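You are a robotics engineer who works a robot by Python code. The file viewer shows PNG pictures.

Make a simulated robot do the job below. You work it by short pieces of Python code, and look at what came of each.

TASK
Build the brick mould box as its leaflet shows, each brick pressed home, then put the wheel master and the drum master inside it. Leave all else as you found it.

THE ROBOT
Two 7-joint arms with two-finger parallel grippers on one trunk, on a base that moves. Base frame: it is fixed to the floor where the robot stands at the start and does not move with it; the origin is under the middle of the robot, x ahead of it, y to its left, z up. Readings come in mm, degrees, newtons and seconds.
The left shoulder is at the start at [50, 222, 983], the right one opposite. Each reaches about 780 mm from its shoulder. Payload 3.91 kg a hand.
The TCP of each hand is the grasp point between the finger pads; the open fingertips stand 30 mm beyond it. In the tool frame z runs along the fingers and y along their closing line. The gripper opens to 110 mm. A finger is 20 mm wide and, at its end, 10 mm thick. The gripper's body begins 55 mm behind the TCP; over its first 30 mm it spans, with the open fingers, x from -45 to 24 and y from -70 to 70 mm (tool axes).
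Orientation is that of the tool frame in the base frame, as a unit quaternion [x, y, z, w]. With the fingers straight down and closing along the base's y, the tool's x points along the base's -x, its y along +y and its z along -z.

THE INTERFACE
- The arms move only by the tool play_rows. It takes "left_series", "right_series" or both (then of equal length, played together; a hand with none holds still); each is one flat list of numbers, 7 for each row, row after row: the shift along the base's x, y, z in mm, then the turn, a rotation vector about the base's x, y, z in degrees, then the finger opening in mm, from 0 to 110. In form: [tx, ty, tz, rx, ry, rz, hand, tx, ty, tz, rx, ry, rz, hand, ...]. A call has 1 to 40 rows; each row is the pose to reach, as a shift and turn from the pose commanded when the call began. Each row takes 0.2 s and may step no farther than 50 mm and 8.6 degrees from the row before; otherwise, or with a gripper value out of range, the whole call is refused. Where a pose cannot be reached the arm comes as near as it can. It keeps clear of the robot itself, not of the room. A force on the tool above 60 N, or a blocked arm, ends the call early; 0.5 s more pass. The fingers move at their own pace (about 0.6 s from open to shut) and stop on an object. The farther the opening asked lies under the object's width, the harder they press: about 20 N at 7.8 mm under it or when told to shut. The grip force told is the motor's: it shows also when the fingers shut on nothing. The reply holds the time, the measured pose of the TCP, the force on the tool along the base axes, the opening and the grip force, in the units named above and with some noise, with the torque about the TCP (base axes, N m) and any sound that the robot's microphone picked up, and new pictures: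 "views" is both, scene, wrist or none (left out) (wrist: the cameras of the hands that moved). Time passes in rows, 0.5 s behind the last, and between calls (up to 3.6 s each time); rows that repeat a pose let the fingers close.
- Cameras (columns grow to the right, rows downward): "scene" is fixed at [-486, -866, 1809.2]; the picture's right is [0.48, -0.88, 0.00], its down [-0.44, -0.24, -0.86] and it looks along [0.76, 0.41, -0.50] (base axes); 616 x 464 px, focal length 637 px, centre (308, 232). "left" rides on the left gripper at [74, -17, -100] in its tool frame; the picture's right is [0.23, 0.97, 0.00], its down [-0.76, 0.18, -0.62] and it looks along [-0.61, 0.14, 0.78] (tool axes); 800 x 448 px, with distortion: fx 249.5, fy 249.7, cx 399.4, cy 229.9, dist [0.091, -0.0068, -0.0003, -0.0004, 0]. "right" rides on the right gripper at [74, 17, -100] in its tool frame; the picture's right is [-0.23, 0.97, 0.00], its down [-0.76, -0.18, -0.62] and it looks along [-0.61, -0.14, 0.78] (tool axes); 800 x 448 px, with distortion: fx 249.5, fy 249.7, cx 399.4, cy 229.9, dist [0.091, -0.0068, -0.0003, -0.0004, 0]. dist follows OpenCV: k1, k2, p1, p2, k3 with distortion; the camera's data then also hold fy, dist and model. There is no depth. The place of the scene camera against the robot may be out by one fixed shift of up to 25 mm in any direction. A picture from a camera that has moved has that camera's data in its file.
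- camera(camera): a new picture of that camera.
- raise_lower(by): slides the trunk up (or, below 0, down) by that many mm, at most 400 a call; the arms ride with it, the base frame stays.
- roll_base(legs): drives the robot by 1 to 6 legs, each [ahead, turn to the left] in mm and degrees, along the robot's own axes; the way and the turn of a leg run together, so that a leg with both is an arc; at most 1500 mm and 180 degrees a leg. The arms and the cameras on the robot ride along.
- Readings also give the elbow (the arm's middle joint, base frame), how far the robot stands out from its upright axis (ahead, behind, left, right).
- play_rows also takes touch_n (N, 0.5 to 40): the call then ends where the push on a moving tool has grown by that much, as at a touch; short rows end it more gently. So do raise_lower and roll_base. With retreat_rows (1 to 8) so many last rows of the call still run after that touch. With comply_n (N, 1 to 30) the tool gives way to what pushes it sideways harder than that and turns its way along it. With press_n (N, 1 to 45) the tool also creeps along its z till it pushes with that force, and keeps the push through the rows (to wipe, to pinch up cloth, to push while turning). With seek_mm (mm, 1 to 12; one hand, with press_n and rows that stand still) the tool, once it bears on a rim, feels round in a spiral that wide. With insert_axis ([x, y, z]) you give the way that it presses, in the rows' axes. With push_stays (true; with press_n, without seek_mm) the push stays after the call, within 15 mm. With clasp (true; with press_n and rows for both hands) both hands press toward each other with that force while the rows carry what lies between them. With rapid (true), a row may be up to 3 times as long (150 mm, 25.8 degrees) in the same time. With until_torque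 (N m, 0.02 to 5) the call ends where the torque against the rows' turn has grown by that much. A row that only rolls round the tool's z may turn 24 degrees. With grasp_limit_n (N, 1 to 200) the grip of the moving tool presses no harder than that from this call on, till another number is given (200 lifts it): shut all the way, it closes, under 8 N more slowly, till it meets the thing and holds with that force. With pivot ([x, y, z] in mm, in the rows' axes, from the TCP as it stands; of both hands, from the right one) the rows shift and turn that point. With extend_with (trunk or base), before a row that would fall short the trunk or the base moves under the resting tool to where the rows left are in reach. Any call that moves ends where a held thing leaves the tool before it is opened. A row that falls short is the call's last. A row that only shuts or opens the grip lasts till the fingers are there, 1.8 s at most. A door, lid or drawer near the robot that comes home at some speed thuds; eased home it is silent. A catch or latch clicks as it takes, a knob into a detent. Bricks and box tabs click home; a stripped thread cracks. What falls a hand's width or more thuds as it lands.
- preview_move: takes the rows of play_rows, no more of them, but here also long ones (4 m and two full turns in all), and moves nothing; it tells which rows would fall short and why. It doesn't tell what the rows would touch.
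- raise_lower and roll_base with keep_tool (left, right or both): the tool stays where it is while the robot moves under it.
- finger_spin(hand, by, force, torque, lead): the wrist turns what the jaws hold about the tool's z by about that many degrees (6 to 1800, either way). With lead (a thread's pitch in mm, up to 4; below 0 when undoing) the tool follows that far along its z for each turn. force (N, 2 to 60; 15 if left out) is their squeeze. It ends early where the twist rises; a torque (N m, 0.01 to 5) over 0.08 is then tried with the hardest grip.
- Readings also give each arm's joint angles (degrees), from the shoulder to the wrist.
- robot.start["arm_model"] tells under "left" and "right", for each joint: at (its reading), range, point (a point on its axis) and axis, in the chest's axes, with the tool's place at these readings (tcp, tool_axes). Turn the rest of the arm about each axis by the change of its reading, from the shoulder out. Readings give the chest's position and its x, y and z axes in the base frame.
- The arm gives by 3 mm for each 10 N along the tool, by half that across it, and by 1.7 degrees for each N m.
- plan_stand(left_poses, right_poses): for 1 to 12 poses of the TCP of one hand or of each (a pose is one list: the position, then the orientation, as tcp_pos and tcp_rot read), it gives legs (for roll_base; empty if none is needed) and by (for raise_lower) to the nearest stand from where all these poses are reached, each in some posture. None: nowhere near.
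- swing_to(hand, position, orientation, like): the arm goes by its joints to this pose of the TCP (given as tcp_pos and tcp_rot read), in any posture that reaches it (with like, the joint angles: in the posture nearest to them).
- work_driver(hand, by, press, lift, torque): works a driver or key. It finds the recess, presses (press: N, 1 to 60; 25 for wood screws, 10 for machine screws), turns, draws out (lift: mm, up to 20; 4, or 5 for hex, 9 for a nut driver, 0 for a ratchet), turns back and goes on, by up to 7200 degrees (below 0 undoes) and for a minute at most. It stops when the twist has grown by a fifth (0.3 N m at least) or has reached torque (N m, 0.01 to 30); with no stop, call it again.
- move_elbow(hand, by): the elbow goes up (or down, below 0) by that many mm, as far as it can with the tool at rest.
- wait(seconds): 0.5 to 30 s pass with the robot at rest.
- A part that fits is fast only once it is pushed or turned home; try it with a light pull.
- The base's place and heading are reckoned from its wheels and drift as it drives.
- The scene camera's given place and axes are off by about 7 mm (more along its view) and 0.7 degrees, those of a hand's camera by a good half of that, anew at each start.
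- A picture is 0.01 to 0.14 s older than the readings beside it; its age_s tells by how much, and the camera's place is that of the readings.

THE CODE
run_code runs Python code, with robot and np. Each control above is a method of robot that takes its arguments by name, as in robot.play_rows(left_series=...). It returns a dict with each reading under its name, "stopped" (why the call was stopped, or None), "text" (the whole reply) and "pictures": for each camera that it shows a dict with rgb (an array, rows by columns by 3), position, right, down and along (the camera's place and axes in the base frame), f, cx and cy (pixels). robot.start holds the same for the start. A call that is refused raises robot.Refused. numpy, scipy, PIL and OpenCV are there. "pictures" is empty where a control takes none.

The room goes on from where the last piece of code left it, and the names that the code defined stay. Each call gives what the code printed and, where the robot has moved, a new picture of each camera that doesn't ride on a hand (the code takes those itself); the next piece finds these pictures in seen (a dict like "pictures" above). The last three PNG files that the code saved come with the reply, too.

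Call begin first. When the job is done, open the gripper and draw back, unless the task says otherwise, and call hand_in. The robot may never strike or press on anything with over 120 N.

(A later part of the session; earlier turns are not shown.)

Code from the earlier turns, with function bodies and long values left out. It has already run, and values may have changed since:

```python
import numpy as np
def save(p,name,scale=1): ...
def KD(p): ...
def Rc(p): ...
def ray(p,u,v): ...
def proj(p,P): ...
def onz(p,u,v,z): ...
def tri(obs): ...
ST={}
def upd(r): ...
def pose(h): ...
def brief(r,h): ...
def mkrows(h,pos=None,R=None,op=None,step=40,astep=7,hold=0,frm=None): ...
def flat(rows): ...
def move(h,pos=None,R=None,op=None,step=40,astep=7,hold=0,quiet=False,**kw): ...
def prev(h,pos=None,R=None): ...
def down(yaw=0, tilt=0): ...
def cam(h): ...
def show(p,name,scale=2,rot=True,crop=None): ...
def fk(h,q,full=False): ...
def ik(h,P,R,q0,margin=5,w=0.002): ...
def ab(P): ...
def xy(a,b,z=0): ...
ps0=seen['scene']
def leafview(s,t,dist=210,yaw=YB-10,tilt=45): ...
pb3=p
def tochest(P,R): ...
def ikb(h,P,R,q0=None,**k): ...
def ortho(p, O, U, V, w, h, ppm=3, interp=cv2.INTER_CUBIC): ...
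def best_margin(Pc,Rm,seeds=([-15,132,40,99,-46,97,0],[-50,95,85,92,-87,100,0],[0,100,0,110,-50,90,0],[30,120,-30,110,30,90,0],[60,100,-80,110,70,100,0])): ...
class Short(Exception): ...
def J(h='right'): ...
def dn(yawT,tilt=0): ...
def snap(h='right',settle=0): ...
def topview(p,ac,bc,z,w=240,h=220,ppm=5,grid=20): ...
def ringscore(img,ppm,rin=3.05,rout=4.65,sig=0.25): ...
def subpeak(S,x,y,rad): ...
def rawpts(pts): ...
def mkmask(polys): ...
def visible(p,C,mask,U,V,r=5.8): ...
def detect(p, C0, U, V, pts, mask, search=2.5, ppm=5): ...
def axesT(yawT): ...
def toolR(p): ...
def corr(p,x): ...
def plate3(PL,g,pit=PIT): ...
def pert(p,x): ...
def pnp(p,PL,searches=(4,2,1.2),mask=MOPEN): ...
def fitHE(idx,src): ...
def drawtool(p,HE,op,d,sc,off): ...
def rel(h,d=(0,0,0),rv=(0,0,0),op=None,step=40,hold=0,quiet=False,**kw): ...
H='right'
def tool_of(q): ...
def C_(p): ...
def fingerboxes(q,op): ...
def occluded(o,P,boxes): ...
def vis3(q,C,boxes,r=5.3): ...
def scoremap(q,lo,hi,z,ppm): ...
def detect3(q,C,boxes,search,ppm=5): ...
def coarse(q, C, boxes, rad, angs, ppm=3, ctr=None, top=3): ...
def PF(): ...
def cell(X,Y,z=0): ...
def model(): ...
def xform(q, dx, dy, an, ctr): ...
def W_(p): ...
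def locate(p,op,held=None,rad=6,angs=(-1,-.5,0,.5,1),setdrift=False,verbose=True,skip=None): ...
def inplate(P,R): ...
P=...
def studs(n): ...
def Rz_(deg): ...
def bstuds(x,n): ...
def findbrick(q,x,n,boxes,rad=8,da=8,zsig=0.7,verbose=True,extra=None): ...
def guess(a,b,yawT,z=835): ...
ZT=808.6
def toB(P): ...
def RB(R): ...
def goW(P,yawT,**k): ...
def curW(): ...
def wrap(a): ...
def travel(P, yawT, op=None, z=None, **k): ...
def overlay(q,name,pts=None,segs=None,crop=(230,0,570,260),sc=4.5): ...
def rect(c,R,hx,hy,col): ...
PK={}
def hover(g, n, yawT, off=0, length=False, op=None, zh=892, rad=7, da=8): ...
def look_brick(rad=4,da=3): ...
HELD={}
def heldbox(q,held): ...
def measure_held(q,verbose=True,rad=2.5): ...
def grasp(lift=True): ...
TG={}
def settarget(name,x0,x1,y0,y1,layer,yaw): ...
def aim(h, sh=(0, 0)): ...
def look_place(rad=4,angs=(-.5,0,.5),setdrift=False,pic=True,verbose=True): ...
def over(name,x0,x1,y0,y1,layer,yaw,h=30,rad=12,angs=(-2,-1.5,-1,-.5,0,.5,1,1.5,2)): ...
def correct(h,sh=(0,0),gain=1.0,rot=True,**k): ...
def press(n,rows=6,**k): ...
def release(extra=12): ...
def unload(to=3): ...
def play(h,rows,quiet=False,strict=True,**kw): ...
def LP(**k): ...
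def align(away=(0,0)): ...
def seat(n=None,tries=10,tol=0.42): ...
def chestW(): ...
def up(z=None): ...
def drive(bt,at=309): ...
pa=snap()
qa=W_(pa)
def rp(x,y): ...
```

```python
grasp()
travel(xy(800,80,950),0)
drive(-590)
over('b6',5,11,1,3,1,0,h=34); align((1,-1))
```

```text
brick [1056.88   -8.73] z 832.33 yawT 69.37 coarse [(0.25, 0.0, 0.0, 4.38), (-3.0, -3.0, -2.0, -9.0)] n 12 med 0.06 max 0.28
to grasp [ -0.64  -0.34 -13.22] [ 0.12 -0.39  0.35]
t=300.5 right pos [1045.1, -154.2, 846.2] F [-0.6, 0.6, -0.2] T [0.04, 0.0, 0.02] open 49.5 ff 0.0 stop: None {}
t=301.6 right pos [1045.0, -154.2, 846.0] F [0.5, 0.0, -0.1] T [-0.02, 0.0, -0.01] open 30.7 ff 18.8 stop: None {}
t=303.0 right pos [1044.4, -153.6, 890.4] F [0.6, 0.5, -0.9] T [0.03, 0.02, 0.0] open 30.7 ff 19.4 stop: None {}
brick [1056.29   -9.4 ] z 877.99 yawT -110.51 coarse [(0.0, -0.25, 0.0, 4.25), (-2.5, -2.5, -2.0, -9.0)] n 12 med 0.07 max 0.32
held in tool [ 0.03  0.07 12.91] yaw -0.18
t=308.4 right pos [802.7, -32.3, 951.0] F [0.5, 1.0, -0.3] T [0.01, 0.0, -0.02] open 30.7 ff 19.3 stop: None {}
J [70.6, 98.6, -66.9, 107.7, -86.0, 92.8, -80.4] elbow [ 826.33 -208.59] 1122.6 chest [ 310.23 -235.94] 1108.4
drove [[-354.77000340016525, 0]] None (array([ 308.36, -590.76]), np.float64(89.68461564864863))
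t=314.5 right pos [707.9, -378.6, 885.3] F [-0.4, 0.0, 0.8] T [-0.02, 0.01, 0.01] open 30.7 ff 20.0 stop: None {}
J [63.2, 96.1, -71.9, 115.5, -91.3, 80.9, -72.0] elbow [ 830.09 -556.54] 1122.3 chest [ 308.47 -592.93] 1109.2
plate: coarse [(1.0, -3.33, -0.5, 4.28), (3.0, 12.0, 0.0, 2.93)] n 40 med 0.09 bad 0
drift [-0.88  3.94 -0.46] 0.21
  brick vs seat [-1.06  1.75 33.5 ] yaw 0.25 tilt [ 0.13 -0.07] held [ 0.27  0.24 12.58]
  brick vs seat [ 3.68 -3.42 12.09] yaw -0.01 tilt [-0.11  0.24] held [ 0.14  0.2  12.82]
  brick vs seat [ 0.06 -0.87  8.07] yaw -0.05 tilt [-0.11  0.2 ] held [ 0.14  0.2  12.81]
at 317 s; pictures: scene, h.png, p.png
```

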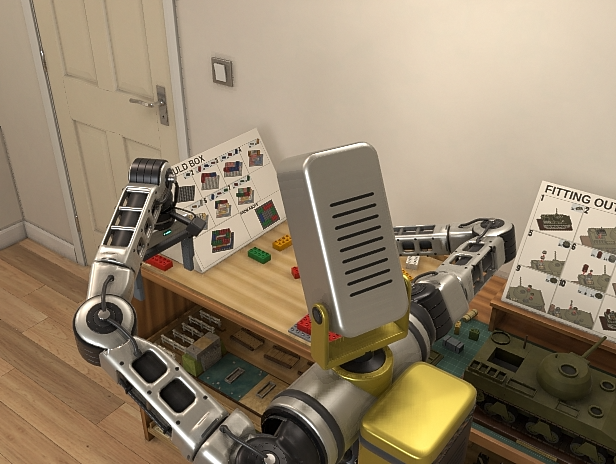

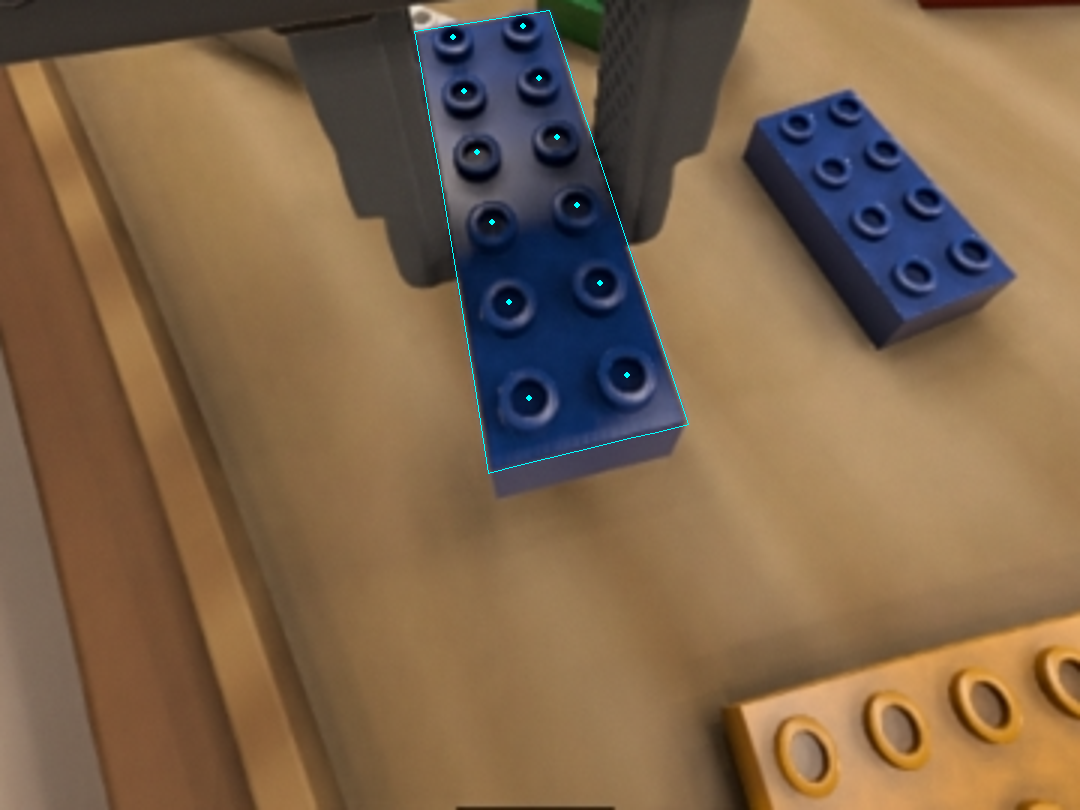

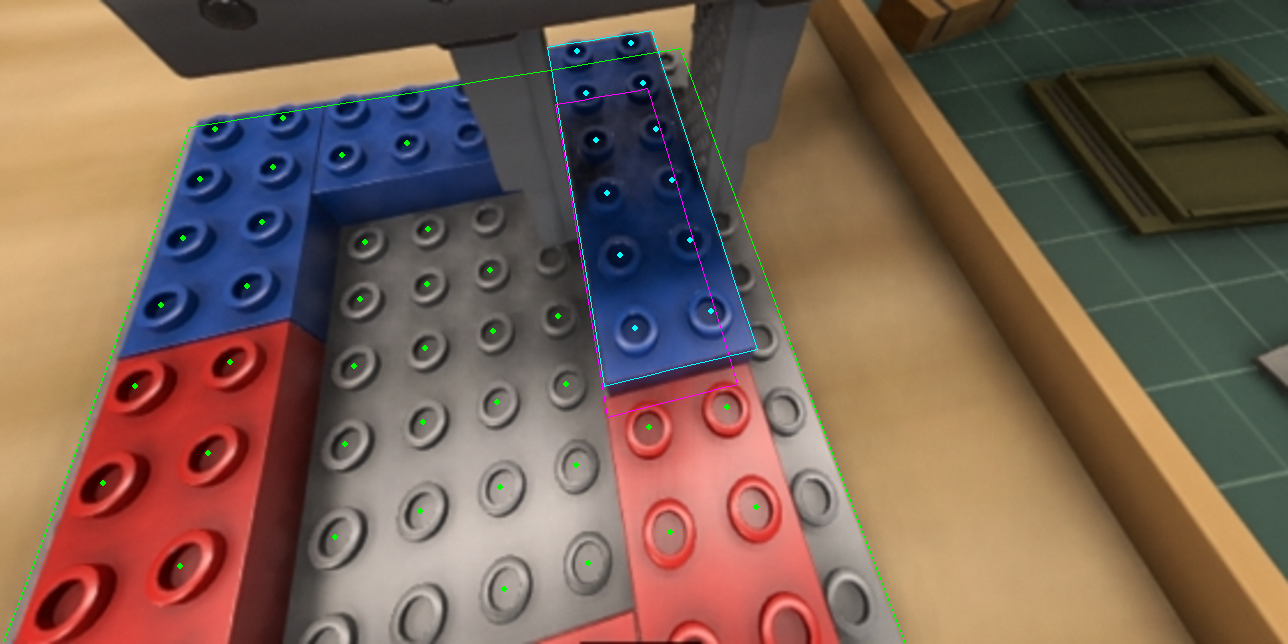

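```python
if seat():
    release()
    hover(guess(988,-258,64),4,-116,op=48,zh=895)
```

```text
brick vs seat [-0.07  0.01  3.78] yaw -0.13 tilt [-0.08  0.19] held [ 0.15  0.21 12.79]
  brick vs seat [-0.15 -0.    3.61] yaw -0.13 tilt [-0.    0.12] held [ 0.2   0.22 12.69]
t=321.2 right pos [708.9, -380.6, 850.5] F [-0.8, -6.8, 37.1] T [-0.24, 0.03, 0.06] open 30.9 ff 19.3 stop: None {'heard': 'click'}
  >> ['heard: click']
  brick vs seat [-0.14  0.04  0.25] yaw -0.09 tilt [ 0.14 -0.09] held [ 0.12  0.26 11.17]
force at release [0.3, -0.1, 1.1]
plate: coarse [(-1.0, 0.33, 0.0, 3.8), (6.0, -2.0, 0.0, 1.24)] n 61 med 0.08 bad 0
drift [-0.61  3.28  0.23] -0.01
PLACED ('b6', 5, 11, 1, 3, 1) off seat [ 0.03  0.01 -0.23]
t=332.7 right pos [944.9, -395.6, 894.8] F [0.7, -0.3, -0.3] T [0.02, -0.02, 0.0] open 47.5 ff 0.0 stop: None {}
J [57.6, 84.3, -57.3, 54.9, -92.7, 88.4, -4.1] elbow [ 826.27 -502.46] 1094.0 chest [ 309.99 -592.21] 1108.0
brick [ 989.44 -260.88] z 833.04 yawT 63.40 coarse [(0.75, -3.25, -1.0, 5.06), (3.0, 3.75, 0.0, 1.62)] n 8 med 0.04 max 0.13
to grasp [ -0.83  -1.68 -48.88] [-0.23  0.01 -0.11]
at 333 s; pictures: scene, p.png, d.png, h.png
```

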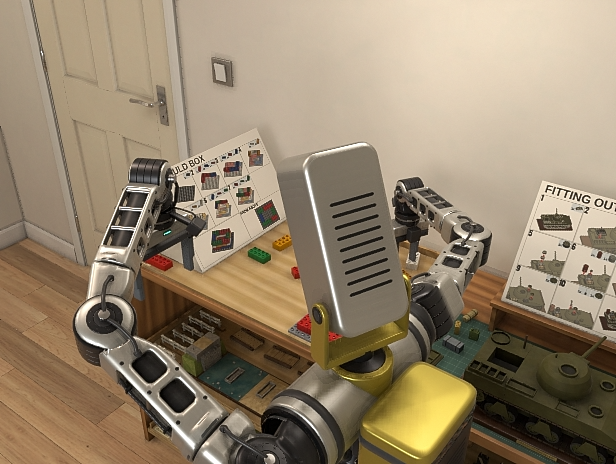

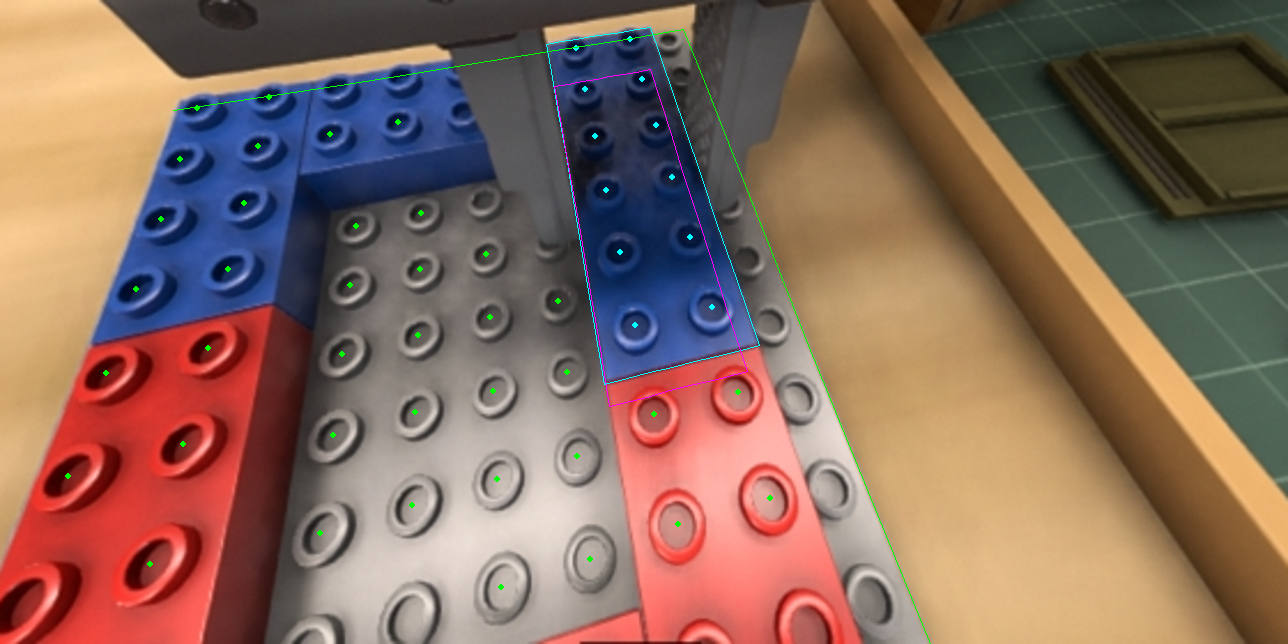

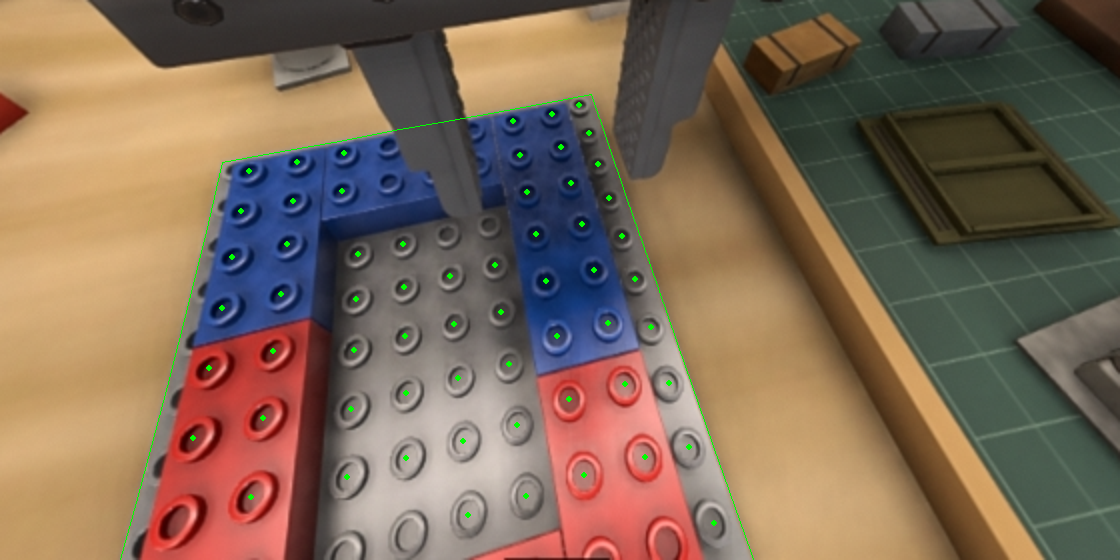

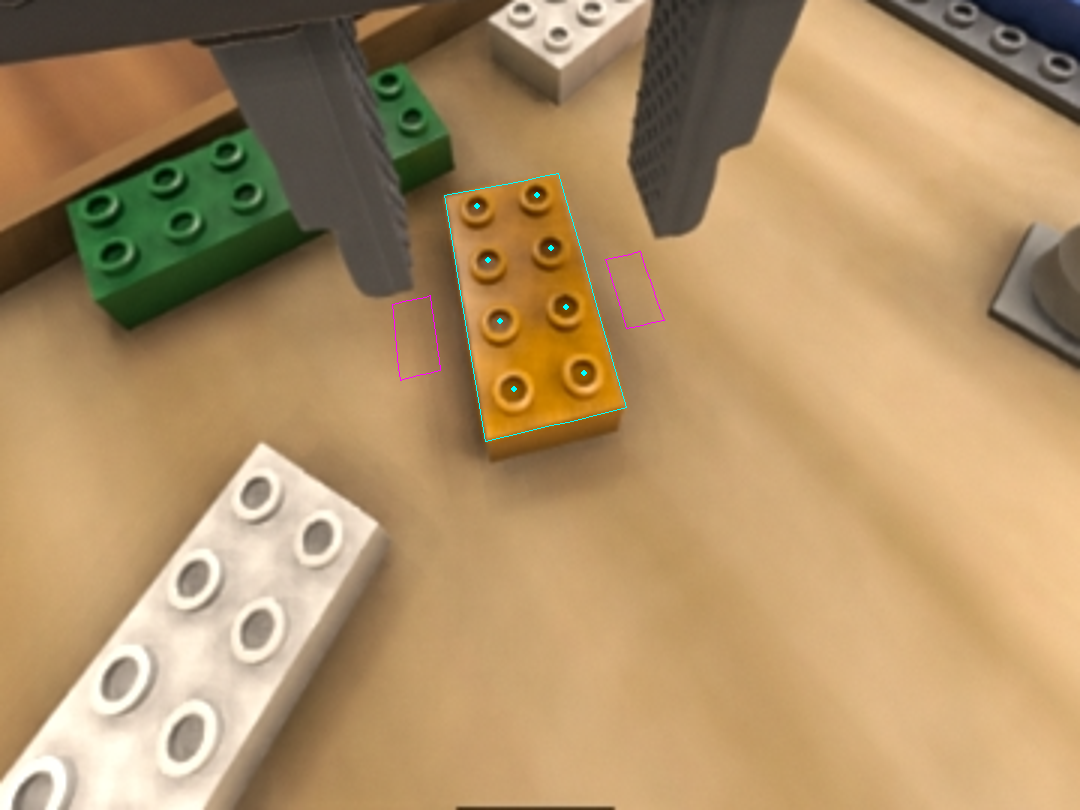

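```python
grasp()
over('y4b',1,3,5,9,2,-90); align((0,0))
if seat(): release()
```

```text
brick [ 989.48 -261.15] z 832.46 yawT 63.52 coarse [(0.0, -0.25, 0.0, 4.98), (-3.0, -3.0, -2.0, -9.0)] n 8 med 0.02 max 0.10
to grasp [  0.51  -0.63 -13.06] [ 0.22  0.34 -0.06]
t=334.7 right pos [943.8, -394.4, 846.8] F [-1.1, 0.4, 0.0] T [0.02, 0.0, 0.0] open 47.5 ff 0.0 stop: None {}
t=336.5 right pos [943.7, -394.4, 847.1] F [-0.3, 0.5, -0.9] T [-0.03, 0.01, -0.01] open 30.7 ff 18.6 stop: None {}
t=338.0 right pos [943.2, -396.3, 890.1] F [0.8, -0.3, -0.3] T [0.01, -0.02, 0.01] open 30.7 ff 19.1 stop: None {}
brick [ 988.29 -261.96] z 876.78 yawT -116.35 coarse [(0.0, -0.25, 0.0, 4.81), (-2.5, -2.5, -2.0, -9.0)] n 8 med 0.06 max 0.18
held in tool [-0.2   0.15 13.4 ] yaw 0.05
t=342.0 right pos [621.8, -289.2, 900.7] F [0.7, -0.5, -0.6] T [-0.02, 0.01, 0.02] open 30.7 ff 19.1 stop: None {}
J [56.4, 70.7, -54.5, 110.8, -98.7, 97.0, 34.6] elbow [ 810.64 -444.75] 1059.8 chest [ 309.62 -591.76] 1113.3
plate: coarse [(1.0, -0.67, 0.0, 4.22), (-1.0, 6.33, 0.0, 1.63)] n 59 med 0.06 bad 0
drift [-1.35  3.5  -0.35] 0.08
  brick vs seat [-0.32  0.81 28.8 ] yaw 0.16 tilt [-0.1  -0.05] held [-0.18  0.14 13.54]
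  brick vs seat [ 0.29 -0.49 12.41] yaw 0.26 tilt [0.18 0.21] held [-0.36  0.1  13.82]
  brick vs seat [ 0.38 -0.15  7.26] yaw -0.15 tilt [-0.07  0.05] held [-0.22  0.14 13.59]
  brick vs seat [-0.75  0.17  4.28] yaw -0.19 tilt [-0.19  0.05] held [-0.13  0.14 13.43]
  brick vs seat [ 0.07 -0.3   3.19] yaw 0.02 tilt [-0.08  0.03] held [-0.2   0.13 13.55]
  brick vs seat [ 0.06 -0.2   3.  ] yaw 0.00 tilt [-0.14 -0.05] held [-0.15  0.15 13.47]
t=350.9 right pos [622.5, -288.7, 869.9] F [0.2, -5.3, 29.7] T [-0.22, 0.03, 0.04] open 30.7 ff 19.2 stop: None {'heard': 'click'}
  >> ['heard: click']
  brick vs seat [-0.06  0.2   0.13] yaw -0.11 tilt [ 0.38 -0.04] held [-0.04  0.12 11.2 ]
force at release [0.7, -0.5, 2.8]
plate: coarse [(-1.0, 1.0, 0.0, 4.18), (6.0, 3.67, 0.0, 1.25)] n 69 med 0.07 bad 0
drift [-0.35  2.33  0.07] 0.2
PLACED ('y4b', 1, 3, 5, 9, 2) off seat [-0.05  0.16  0.32]
at 356 s; pictures: scene, h.png, p.png, d.png
```

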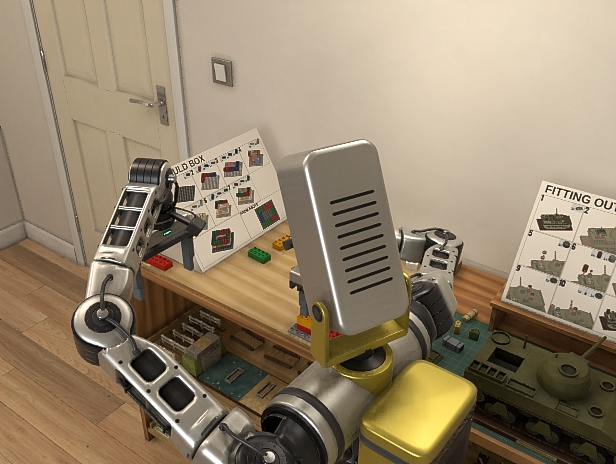

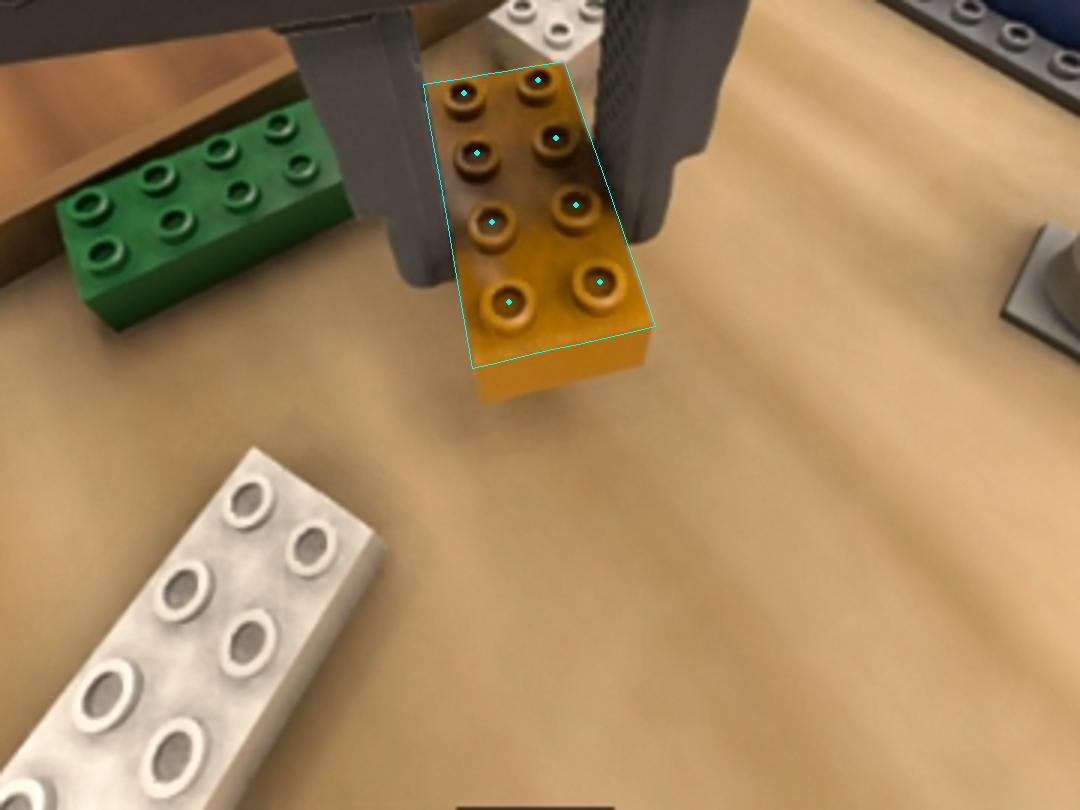

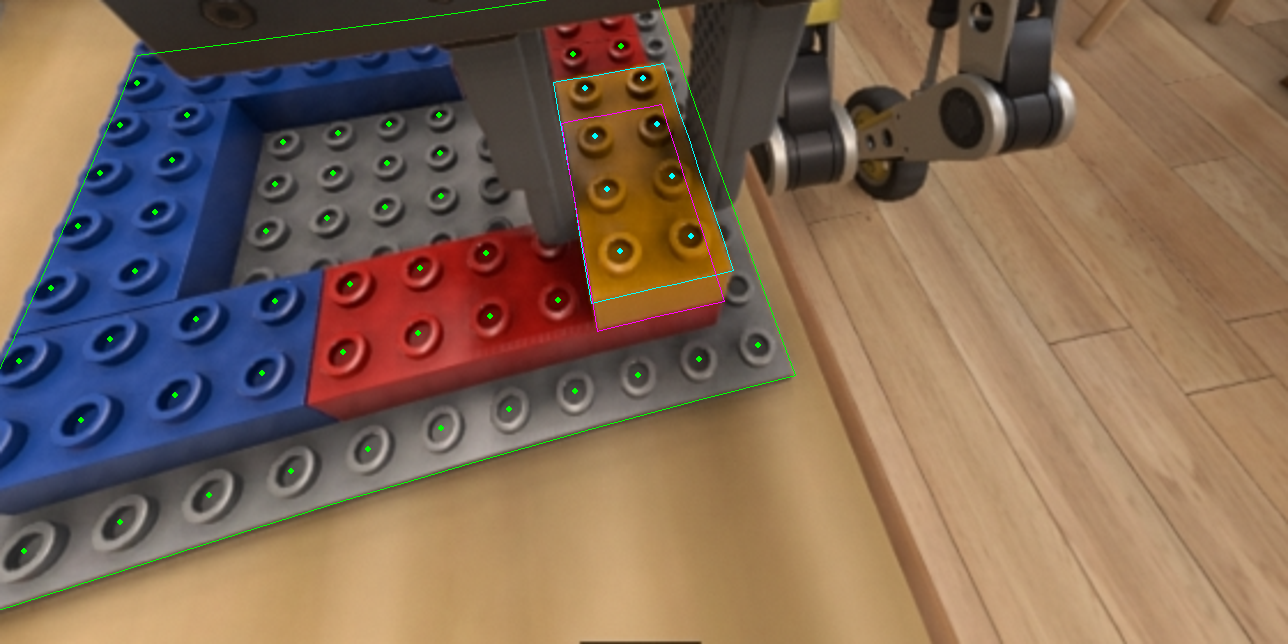

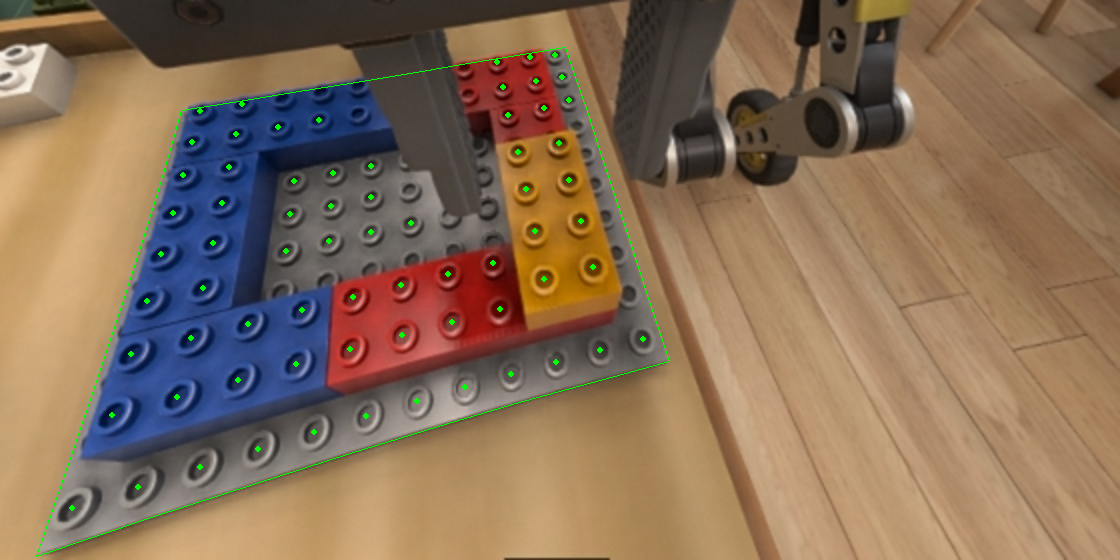

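```python
def elbow(zmin=1100,to=1150):
    z=ST['right_elbow'][2]
    if z<zmin: upd(robot.move_elbow(hand=H,by=float(to-z))); J()
travel(xy(900,-330,950),-62,op=50); elbow()
drive(-300)
hover(guess(1058,-135,-62),6,-62,op=50,zh=895,rad=10)
```

```text
t=359.8 right pos [844.8, -451.1, 948.1] F [0.3, 0.5, 0.4] T [0.01, -0.01, -0.01] open 49.8 ff 0.0 stop: None {}
J [53.1, 110.1, -60.7, 95.4, -78.9, 83.1, -40.4] elbow [ 815.05 -607.78] 1170.5 chest [ 309.15 -592.73] 1110.3
drove [[291.70029282638063, 0]] None (array([ 313.45, -297.19]), np.float64(90.17374119792589))
t=365.5 right pos [1029.2, -284.3, 893.7] F [0.2, -0.1, 0.6] T [0.0, 0.02, 0.0] open 49.8 ff 0.1 stop: None {}
J [53.4, 106.3, -80.1, 56.6, -67.2, 74.7, -79.7] elbow [ 826.18 -301.18] 1151.4 chest [ 313.63 -297.96] 1109.5
brick [1064.77 -133.32] z 831.72 yawT -61.74 coarse [(6.75, 1.0, 0.0, 5.66), (-8.25, -4.5, 0.0, 3.04)] n 12 med 0.04 max 0.07
to grasp [  7.45   3.27 -48.17] [-0.07  0.04  0.18]
at 366 s; pictures: scene, h.png
```

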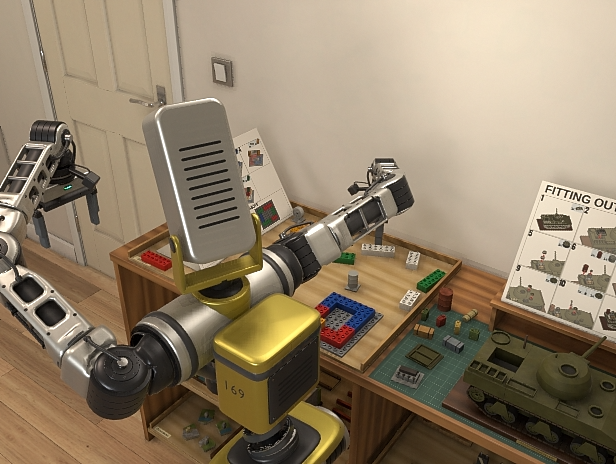

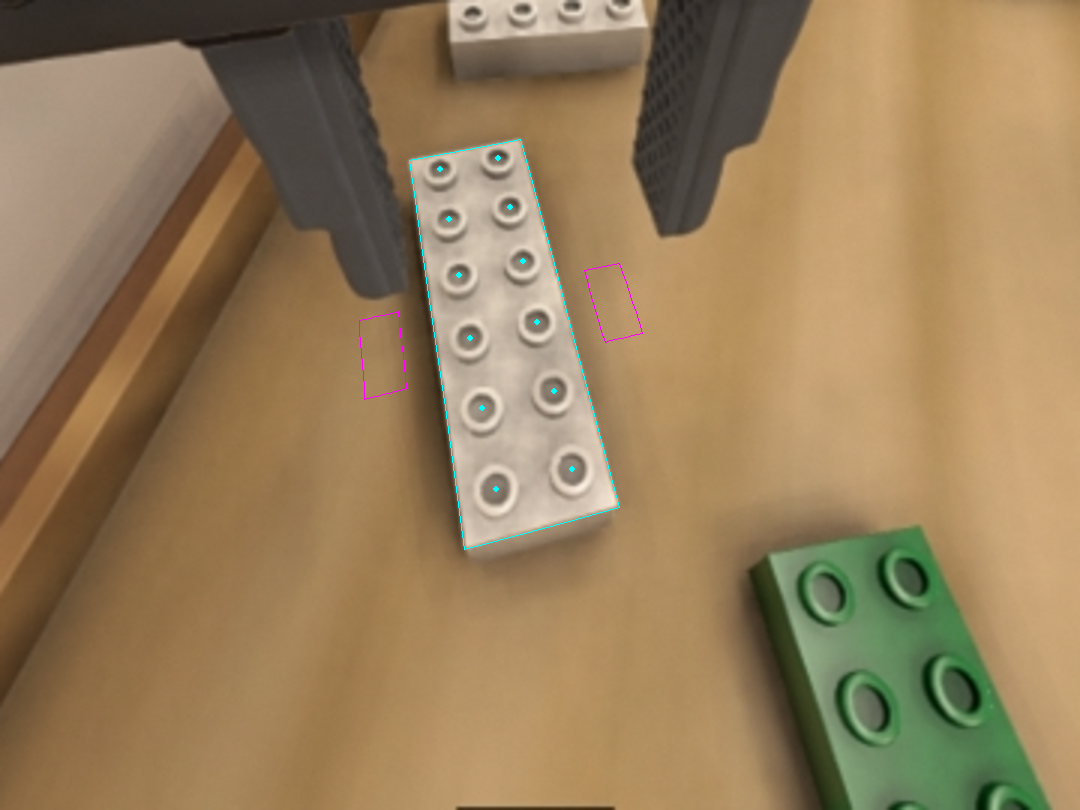

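```python
def grasp(lift=True):
    d=PK['d']
    if np.linalg.norm(d[:2])>2:
        rel(H,[d[0],d[1],0],PK['rv'],step=15,hold=1,quiet=True); look_brick(3,2); d=PK['d']
    down1=PK.get('mid',12)
    rel(H,d+[0,0,down1],PK['rv'],step=12,hold=1,quiet=True)
    look_brick(3,2)
    r=rel(H,PK['d'],PK['rv'],step=5,hold=1,touch_n=6)
    if r['stopped']: raise Short('touched on the way down')
    w=32 if not PK['length'] else PK['n']*16
    play(H,[[0]*6+[w+4],[0]*6+[w-4],[0]*6+[w-12],[0]*6+[w-12]])
    assert abs(ST['right_opening']-(w-1.3))<2, 'odd width'
    HELD.clear(); HELD.update(n=PK['n'],w=w,c=np.array([PK['off'],0,PK.get('dz',12.8)]),yaw=90. if PK['length'] else 0.)
    if lift:
        rel(H,(0,0,45),step=10,hold=1,quiet=True)
        q=W_(snap()); x=measure_held(q)
grasp()
travel(xy(800,40,960),0)
drive(-590)
over('w6',3,9,7,9,2,0,h=34); align((1,0))
```

```text
brick [1065.5  -133.26] z 833.46 yawT -61.76 coarse [(0.75, -0.5, 0.0, 5.85), (-3.0, -3.0, -2.0, -9.0)] n 12 med 0.03 max 0.08
to grasp [ -0.2    1.24 -48.39] [-0.05  0.09  0.19]
brick [1065.41 -132.98] z 832.27 yawT -61.84 coarse [(0.0, 0.25, 0.0, 6.04), (-3.0, -3.0, -2.0, -9.0)] n 12 med 0.04 max 0.10
to grasp [ -0.68  -0.73 -11.53] [ 0.04 -0.03 -0.34]
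t=368.2 right pos [1037.2, -281.0, 844.9] F [0.4, -0.9, 0.3] T [-0.01, -0.03, 0.04] open 49.8 ff 0.1 stop: None {}
t=369.6 right pos [1036.8, -280.5, 844.9] F [0.1, -0.5, -0.4] T [0.01, 0.03, -0.02] open 30.7 ff 19.1 stop: None {}
brick [1063.93 -131.9 ] z 876.68 yawT -62.07 coarse [(0.25, -0.25, 0.0, 6.0), (-2.5, -2.5, -2.0, -9.0)] n 12 med 0.04 max 0.23
held in tool [-0.33  0.13 13.28] yaw -0.01
t=375.1 right pos [799.1, -72.9, 960.1] F [-0.8, 1.1, 1.1] T [0.02, -0.01, -0.02] open 30.7 ff 18.8 stop: None {}
J [50.7, 94.4, -44.7, 103.5, -85.8, 95.5, -79.3] elbow [ 833.47 -244.96] 1118.9 chest [ 312.2  -299.26] 1105.2
drove [[-291.7748870290739, 0]] None (array([ 314.57, -586.29]), np.float64(90.05220386259744))
t=380.3 right pos [685.0, -281.1, 905.1] F [0.1, 0.2, -0.2] T [-0.04, 0.0, -0.01] open 30.7 ff 19.0 stop: None {}
J [50.6, 72.7, -44.4, 102.3, -99.0, 99.5, -67.0] elbow [ 815.18 -453.51] 1052.4 chest [ 313.91 -587.73] 1105.9
plate: coarse [(4.67, 0.0, 0.0, 4.29), (-11.33, 2.0, 0.0, 3.29)] n 45 med 0.04 bad 0
drift [-5.    2.62  0.16] 0.28
  brick vs seat [-6.26 -1.13 34.38] yaw 0.21 tilt [-0.1   0.21] held [-0.42  0.18 13.45]
  brick vs seat [ 2.93 -0.38 14.49] yaw 1.10 tilt [0.   0.71] held [-3.66 -0.33 16.49]
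Traceback (most recent call last):
  File "code63", line 21, in <module>
    over('w6',3,9,7,9,2,0,h=34); align((1,0))
                                 ~~~~~^^^^^^^
  File "code49", line 14, in align
    if st: raise Short('touch while coming down')
           ^^^^^^^^^^^^^^^^^^^^^^^^^^^^^^^^^^^^^^
Short: touch while coming down
at 382 s; pictures: scene, h.png, p.png
```

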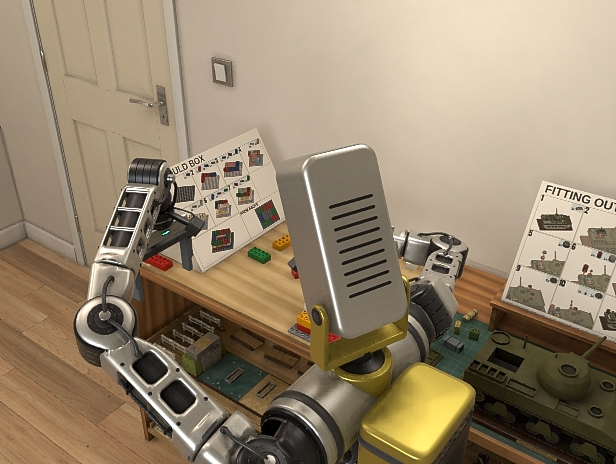

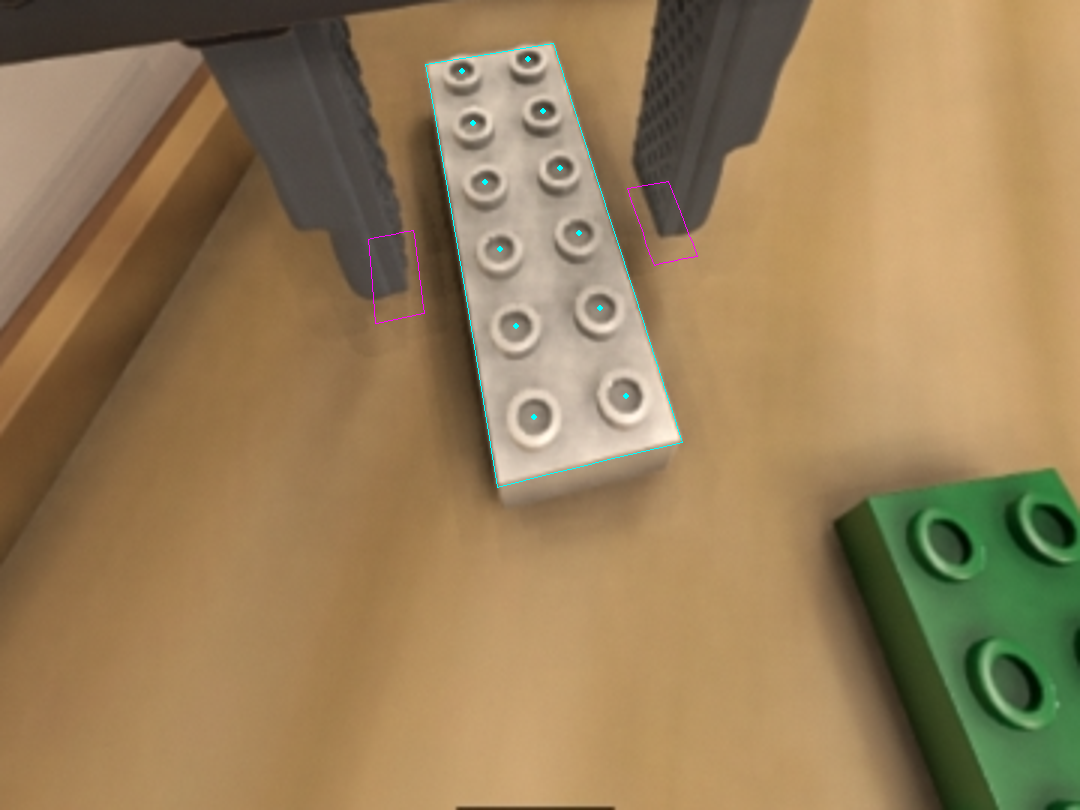

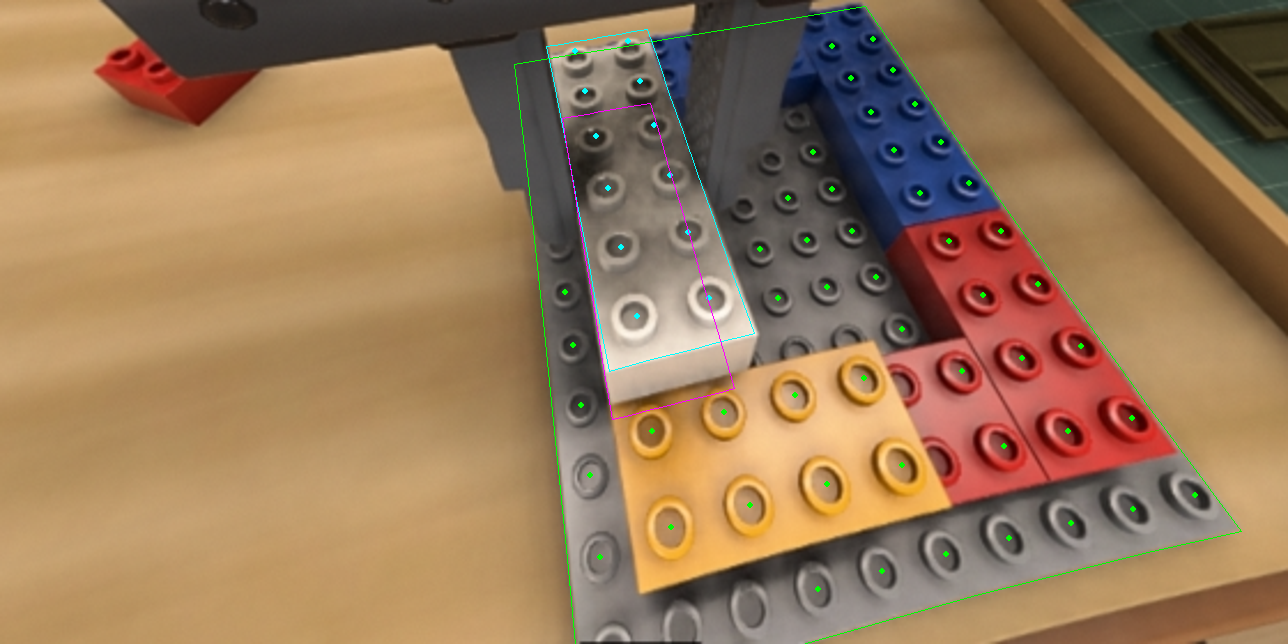

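```python
rel(H,(0,0,30),step=8)
def setdown(a,b,yawT,op=None):
    travel(xy(a,b,870),yawT); elbow()
    r=rel(H,(0,0,-28),step=2,touch_n=5)
    r=press(6,rows=5)
    unload(1)
    play(H,[[0]*6+[op or HELD['w']+16]]*3); HELD.clear()
    rel(H,(0,0,45),step=12,hold=1,quiet=True)
setdown(710,-85,0)
hover_args=(guess(710,-85,0),6,0)
PK.update(n=6,off=0,length=False,op=48,yawT=0,x=guess(710,-85,0)); look_brick(7,4)
```

```text
t=383.2 right pos [692.0, -280.3, 919.1] F [0.1, -0.5, -0.6] T [0.02, 0.03, -0.03] open 30.7 ff 19.1 stop: None {}
t=386.2 right pos [697.5, -183.7, 870.9] F [0.2, 0.3, 0.9] T [0.01, 0.01, 0.01] open 30.7 ff 19.1 stop: None {}
J [62.8, 54.6, -55.6, 74.9, -107.9, 96.8, -75.4] elbow [ 767.83 -370.  ] 1033.1 chest [ 313.48 -589.  ] 1106.8
J [107.5, 54.1, -127.1, 75.0, -73.4, 71.1, -75.1] elbow [ 771.27 -356.9 ] 1148.5 chest [ 313.83 -587.85] 1103.3
t=391.7 right pos [699.0, -182.1, 849.0] F [0.4, -0.5, -0.3] T [-0.03, -0.02, 0.01] open 30.7 ff 19.0 stop: stopped in row 14 (right hand): the force on the tool changed by as much as was asked; the commanded pose now lies on the row's line, as far along as the tool got {}
t=392.9 right pos [697.0, -182.0, 847.9] F [-0.4, -0.9, 5.8] T [-0.1, -0.22, 0.0] open 30.7 ff 19.2 stop: None {}
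unloaded [-0.2, -0.1, 1.7]
t=395.3 right pos [698.7, -182.6, 845.6] F [-0.4, 0.1, -0.2] T [0.02, -0.01, 0.02] open 47.8 ff 0.1 stop: None {}
brick [711.23 -83.38] z 832.16 yawT -0.25 coarse [(1.5, 1.5, 0.0, 5.25), (-5.75, -0.25, 0.0, 1.7)] n 12 med 0.04 max 0.08
to grasp [  0.79   0.56 -44.81] [-0.14 -0.01 -0.24]
at 396 s; pictures: scene, h.png
```

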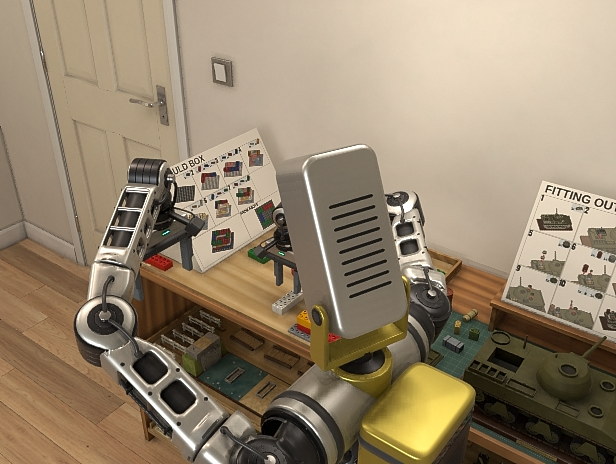

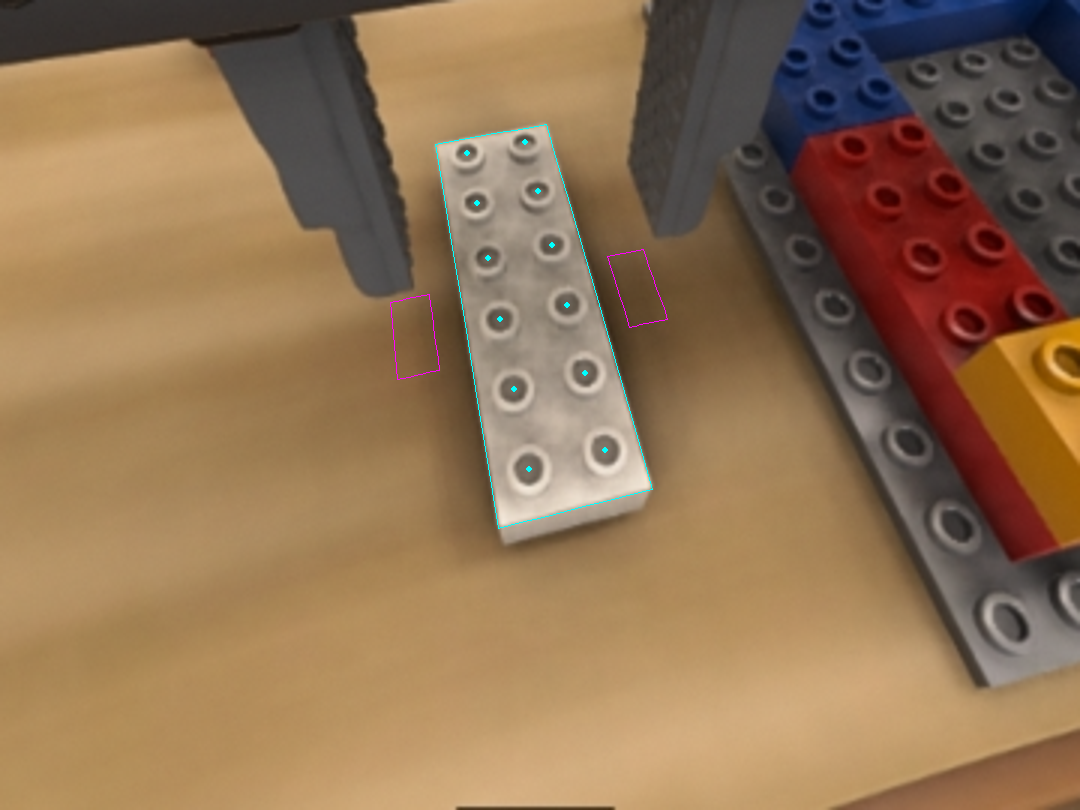

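```python
def align(away=(0,0)):
    away=np.array(away,float)
    for i in range(3):
        correct(27,3*away); e,ey=LP()
        if np.abs(e[:2]-3*away).max()<1.3 and abs(ey)<0.6: break
    correct(12,2.8*away,touch_n=3); st=ST['stopped']; e,ey=LP()
    if st: raise Short('touch while coming down')
    for i in range(3):
        userot=abs(ey)>0.25 or np.abs(TG['tl'][:2]).max()>0.5
        correct(8-i*0.5,0.4*away,gain=1 if i==0 else 0.7,rot=userot); e,ey=LP()
        if np.abs(e[:2]-0.4*away).max()<0.9 and abs(ey)<0.25: break
grasp()
over('w6',3,9,7,9,2,0,h=34); align((1,0))
if seat(): release()
```

```text
brick [711.76 -83.09] z 832.70 yawT -0.24 coarse [(0.75, 0.25, 0.0, 5.43), (-3.0, -3.0, -2.0, -9.0)] n 12 med 0.05 max 0.13
to grasp [ -1.88   0.57 -12.35] [-0.15  0.05 -0.21]
t=398.4 right pos [698.3, -180.8, 846.1] F [-0.5, 1.1, -0.2] T [0.02, -0.03, -0.01] open 47.8 ff 0.0 stop: None {}
t=399.8 right pos [698.7, -182.4, 845.9] F [0.7, -0.4, -0.6] T [-0.03, -0.02, 0.01] open 30.5 ff 18.8 stop: None {}
brick [711.57 -82.76] z 876.83 yawT -0.24 coarse [(-0.25, 0.25, 0.0, 5.49), (-2.5, -2.5, -2.0, -9.0)] n 12 med 0.04 max 0.23
held in tool [ 0.12  0.13 13.53] yaw 0.25
t=404.2 right pos [691.6, -281.8, 903.2] F [0.3, -0.3, 0.0] T [0.01, -0.03, 0.0] open 30.5 ff 19.3 stop: None {}
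J [116.0, 75.2, -123.5, 101.3, -85.3, 80.9, -67.0] elbow [ 820.54 -452.87] 1142.9 chest [ 314.52 -589.16] 1107.7
plate: coarse [(-0.33, 1.33, 0.0, 4.31), (-2.67, -12.0, 1.5, 1.94)] n 49 med 0.05 bad 0
drift [-4.85  1.66  0.3 ] 0.41
  brick vs seat [ 0.07 -1.11 32.47] yaw -0.14 tilt [-0.25  0.02] held [ 0.32  0.19 13.14]
  brick vs seat [ 3.22 -0.2  27.24] yaw 0.36 tilt [-0.24  0.01] held [ 0.32  0.19 13.13]
  brick vs seat [ 2.15 -0.58 11.33] yaw -0.14 tilt [ 0.44 -0.09] held [ 0.36  0.21 13.06]
  brick vs seat [0.05 0.38 8.31] yaw -0.16 tilt [ 0.41 -0.12] held [ 0.39  0.22 13.02]
  brick vs seat [-0.03  0.59  5.15] yaw -0.18 tilt [ 0.46 -0.09] held [ 0.36  0.21 13.06]
  brick vs seat [-0.12  0.61  5.1 ] yaw -0.20 tilt [ 0.43 -0.08] held [ 0.35  0.2  13.08]
  brick vs seat [-0.2   0.28  4.86] yaw -0.21 tilt [ 0.4  -0.09] held [ 0.33  0.2  13.09]
  brick vs seat [-0.35 -0.19  3.55] yaw -0.15 tilt [0.41 0.03] held [ 0.28  0.16 13.21]
t=417.4 right pos [691.7, -278.3, 860.6] F [1.3, -4.7, 27.4] T [-0.23, -0.02, 0.02] open 31.0 ff 19.4 stop: None {}
  brick vs seat [ -3.75  -1.3  -10.27] yaw 0.54 tilt [ 0.9  -0.19] held [ 2.84 -0.95 12.63]
force at release [-1.0, 0.8, 3.5]
plate: coarse [(1.33, 2.33, 0.0, 4.1), (-6.0, 3.67, 0.0, 1.51)] n 60 med 0.07 bad 8
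drift [-6.02 -0.44 -0.01] 0.56
PLACED ('w6', 3, 9, 7, 9, 2) off seat [-0.32 -0.16  2.22]
at 422 s; pictures: scene, h.png, p.png, d.png
```

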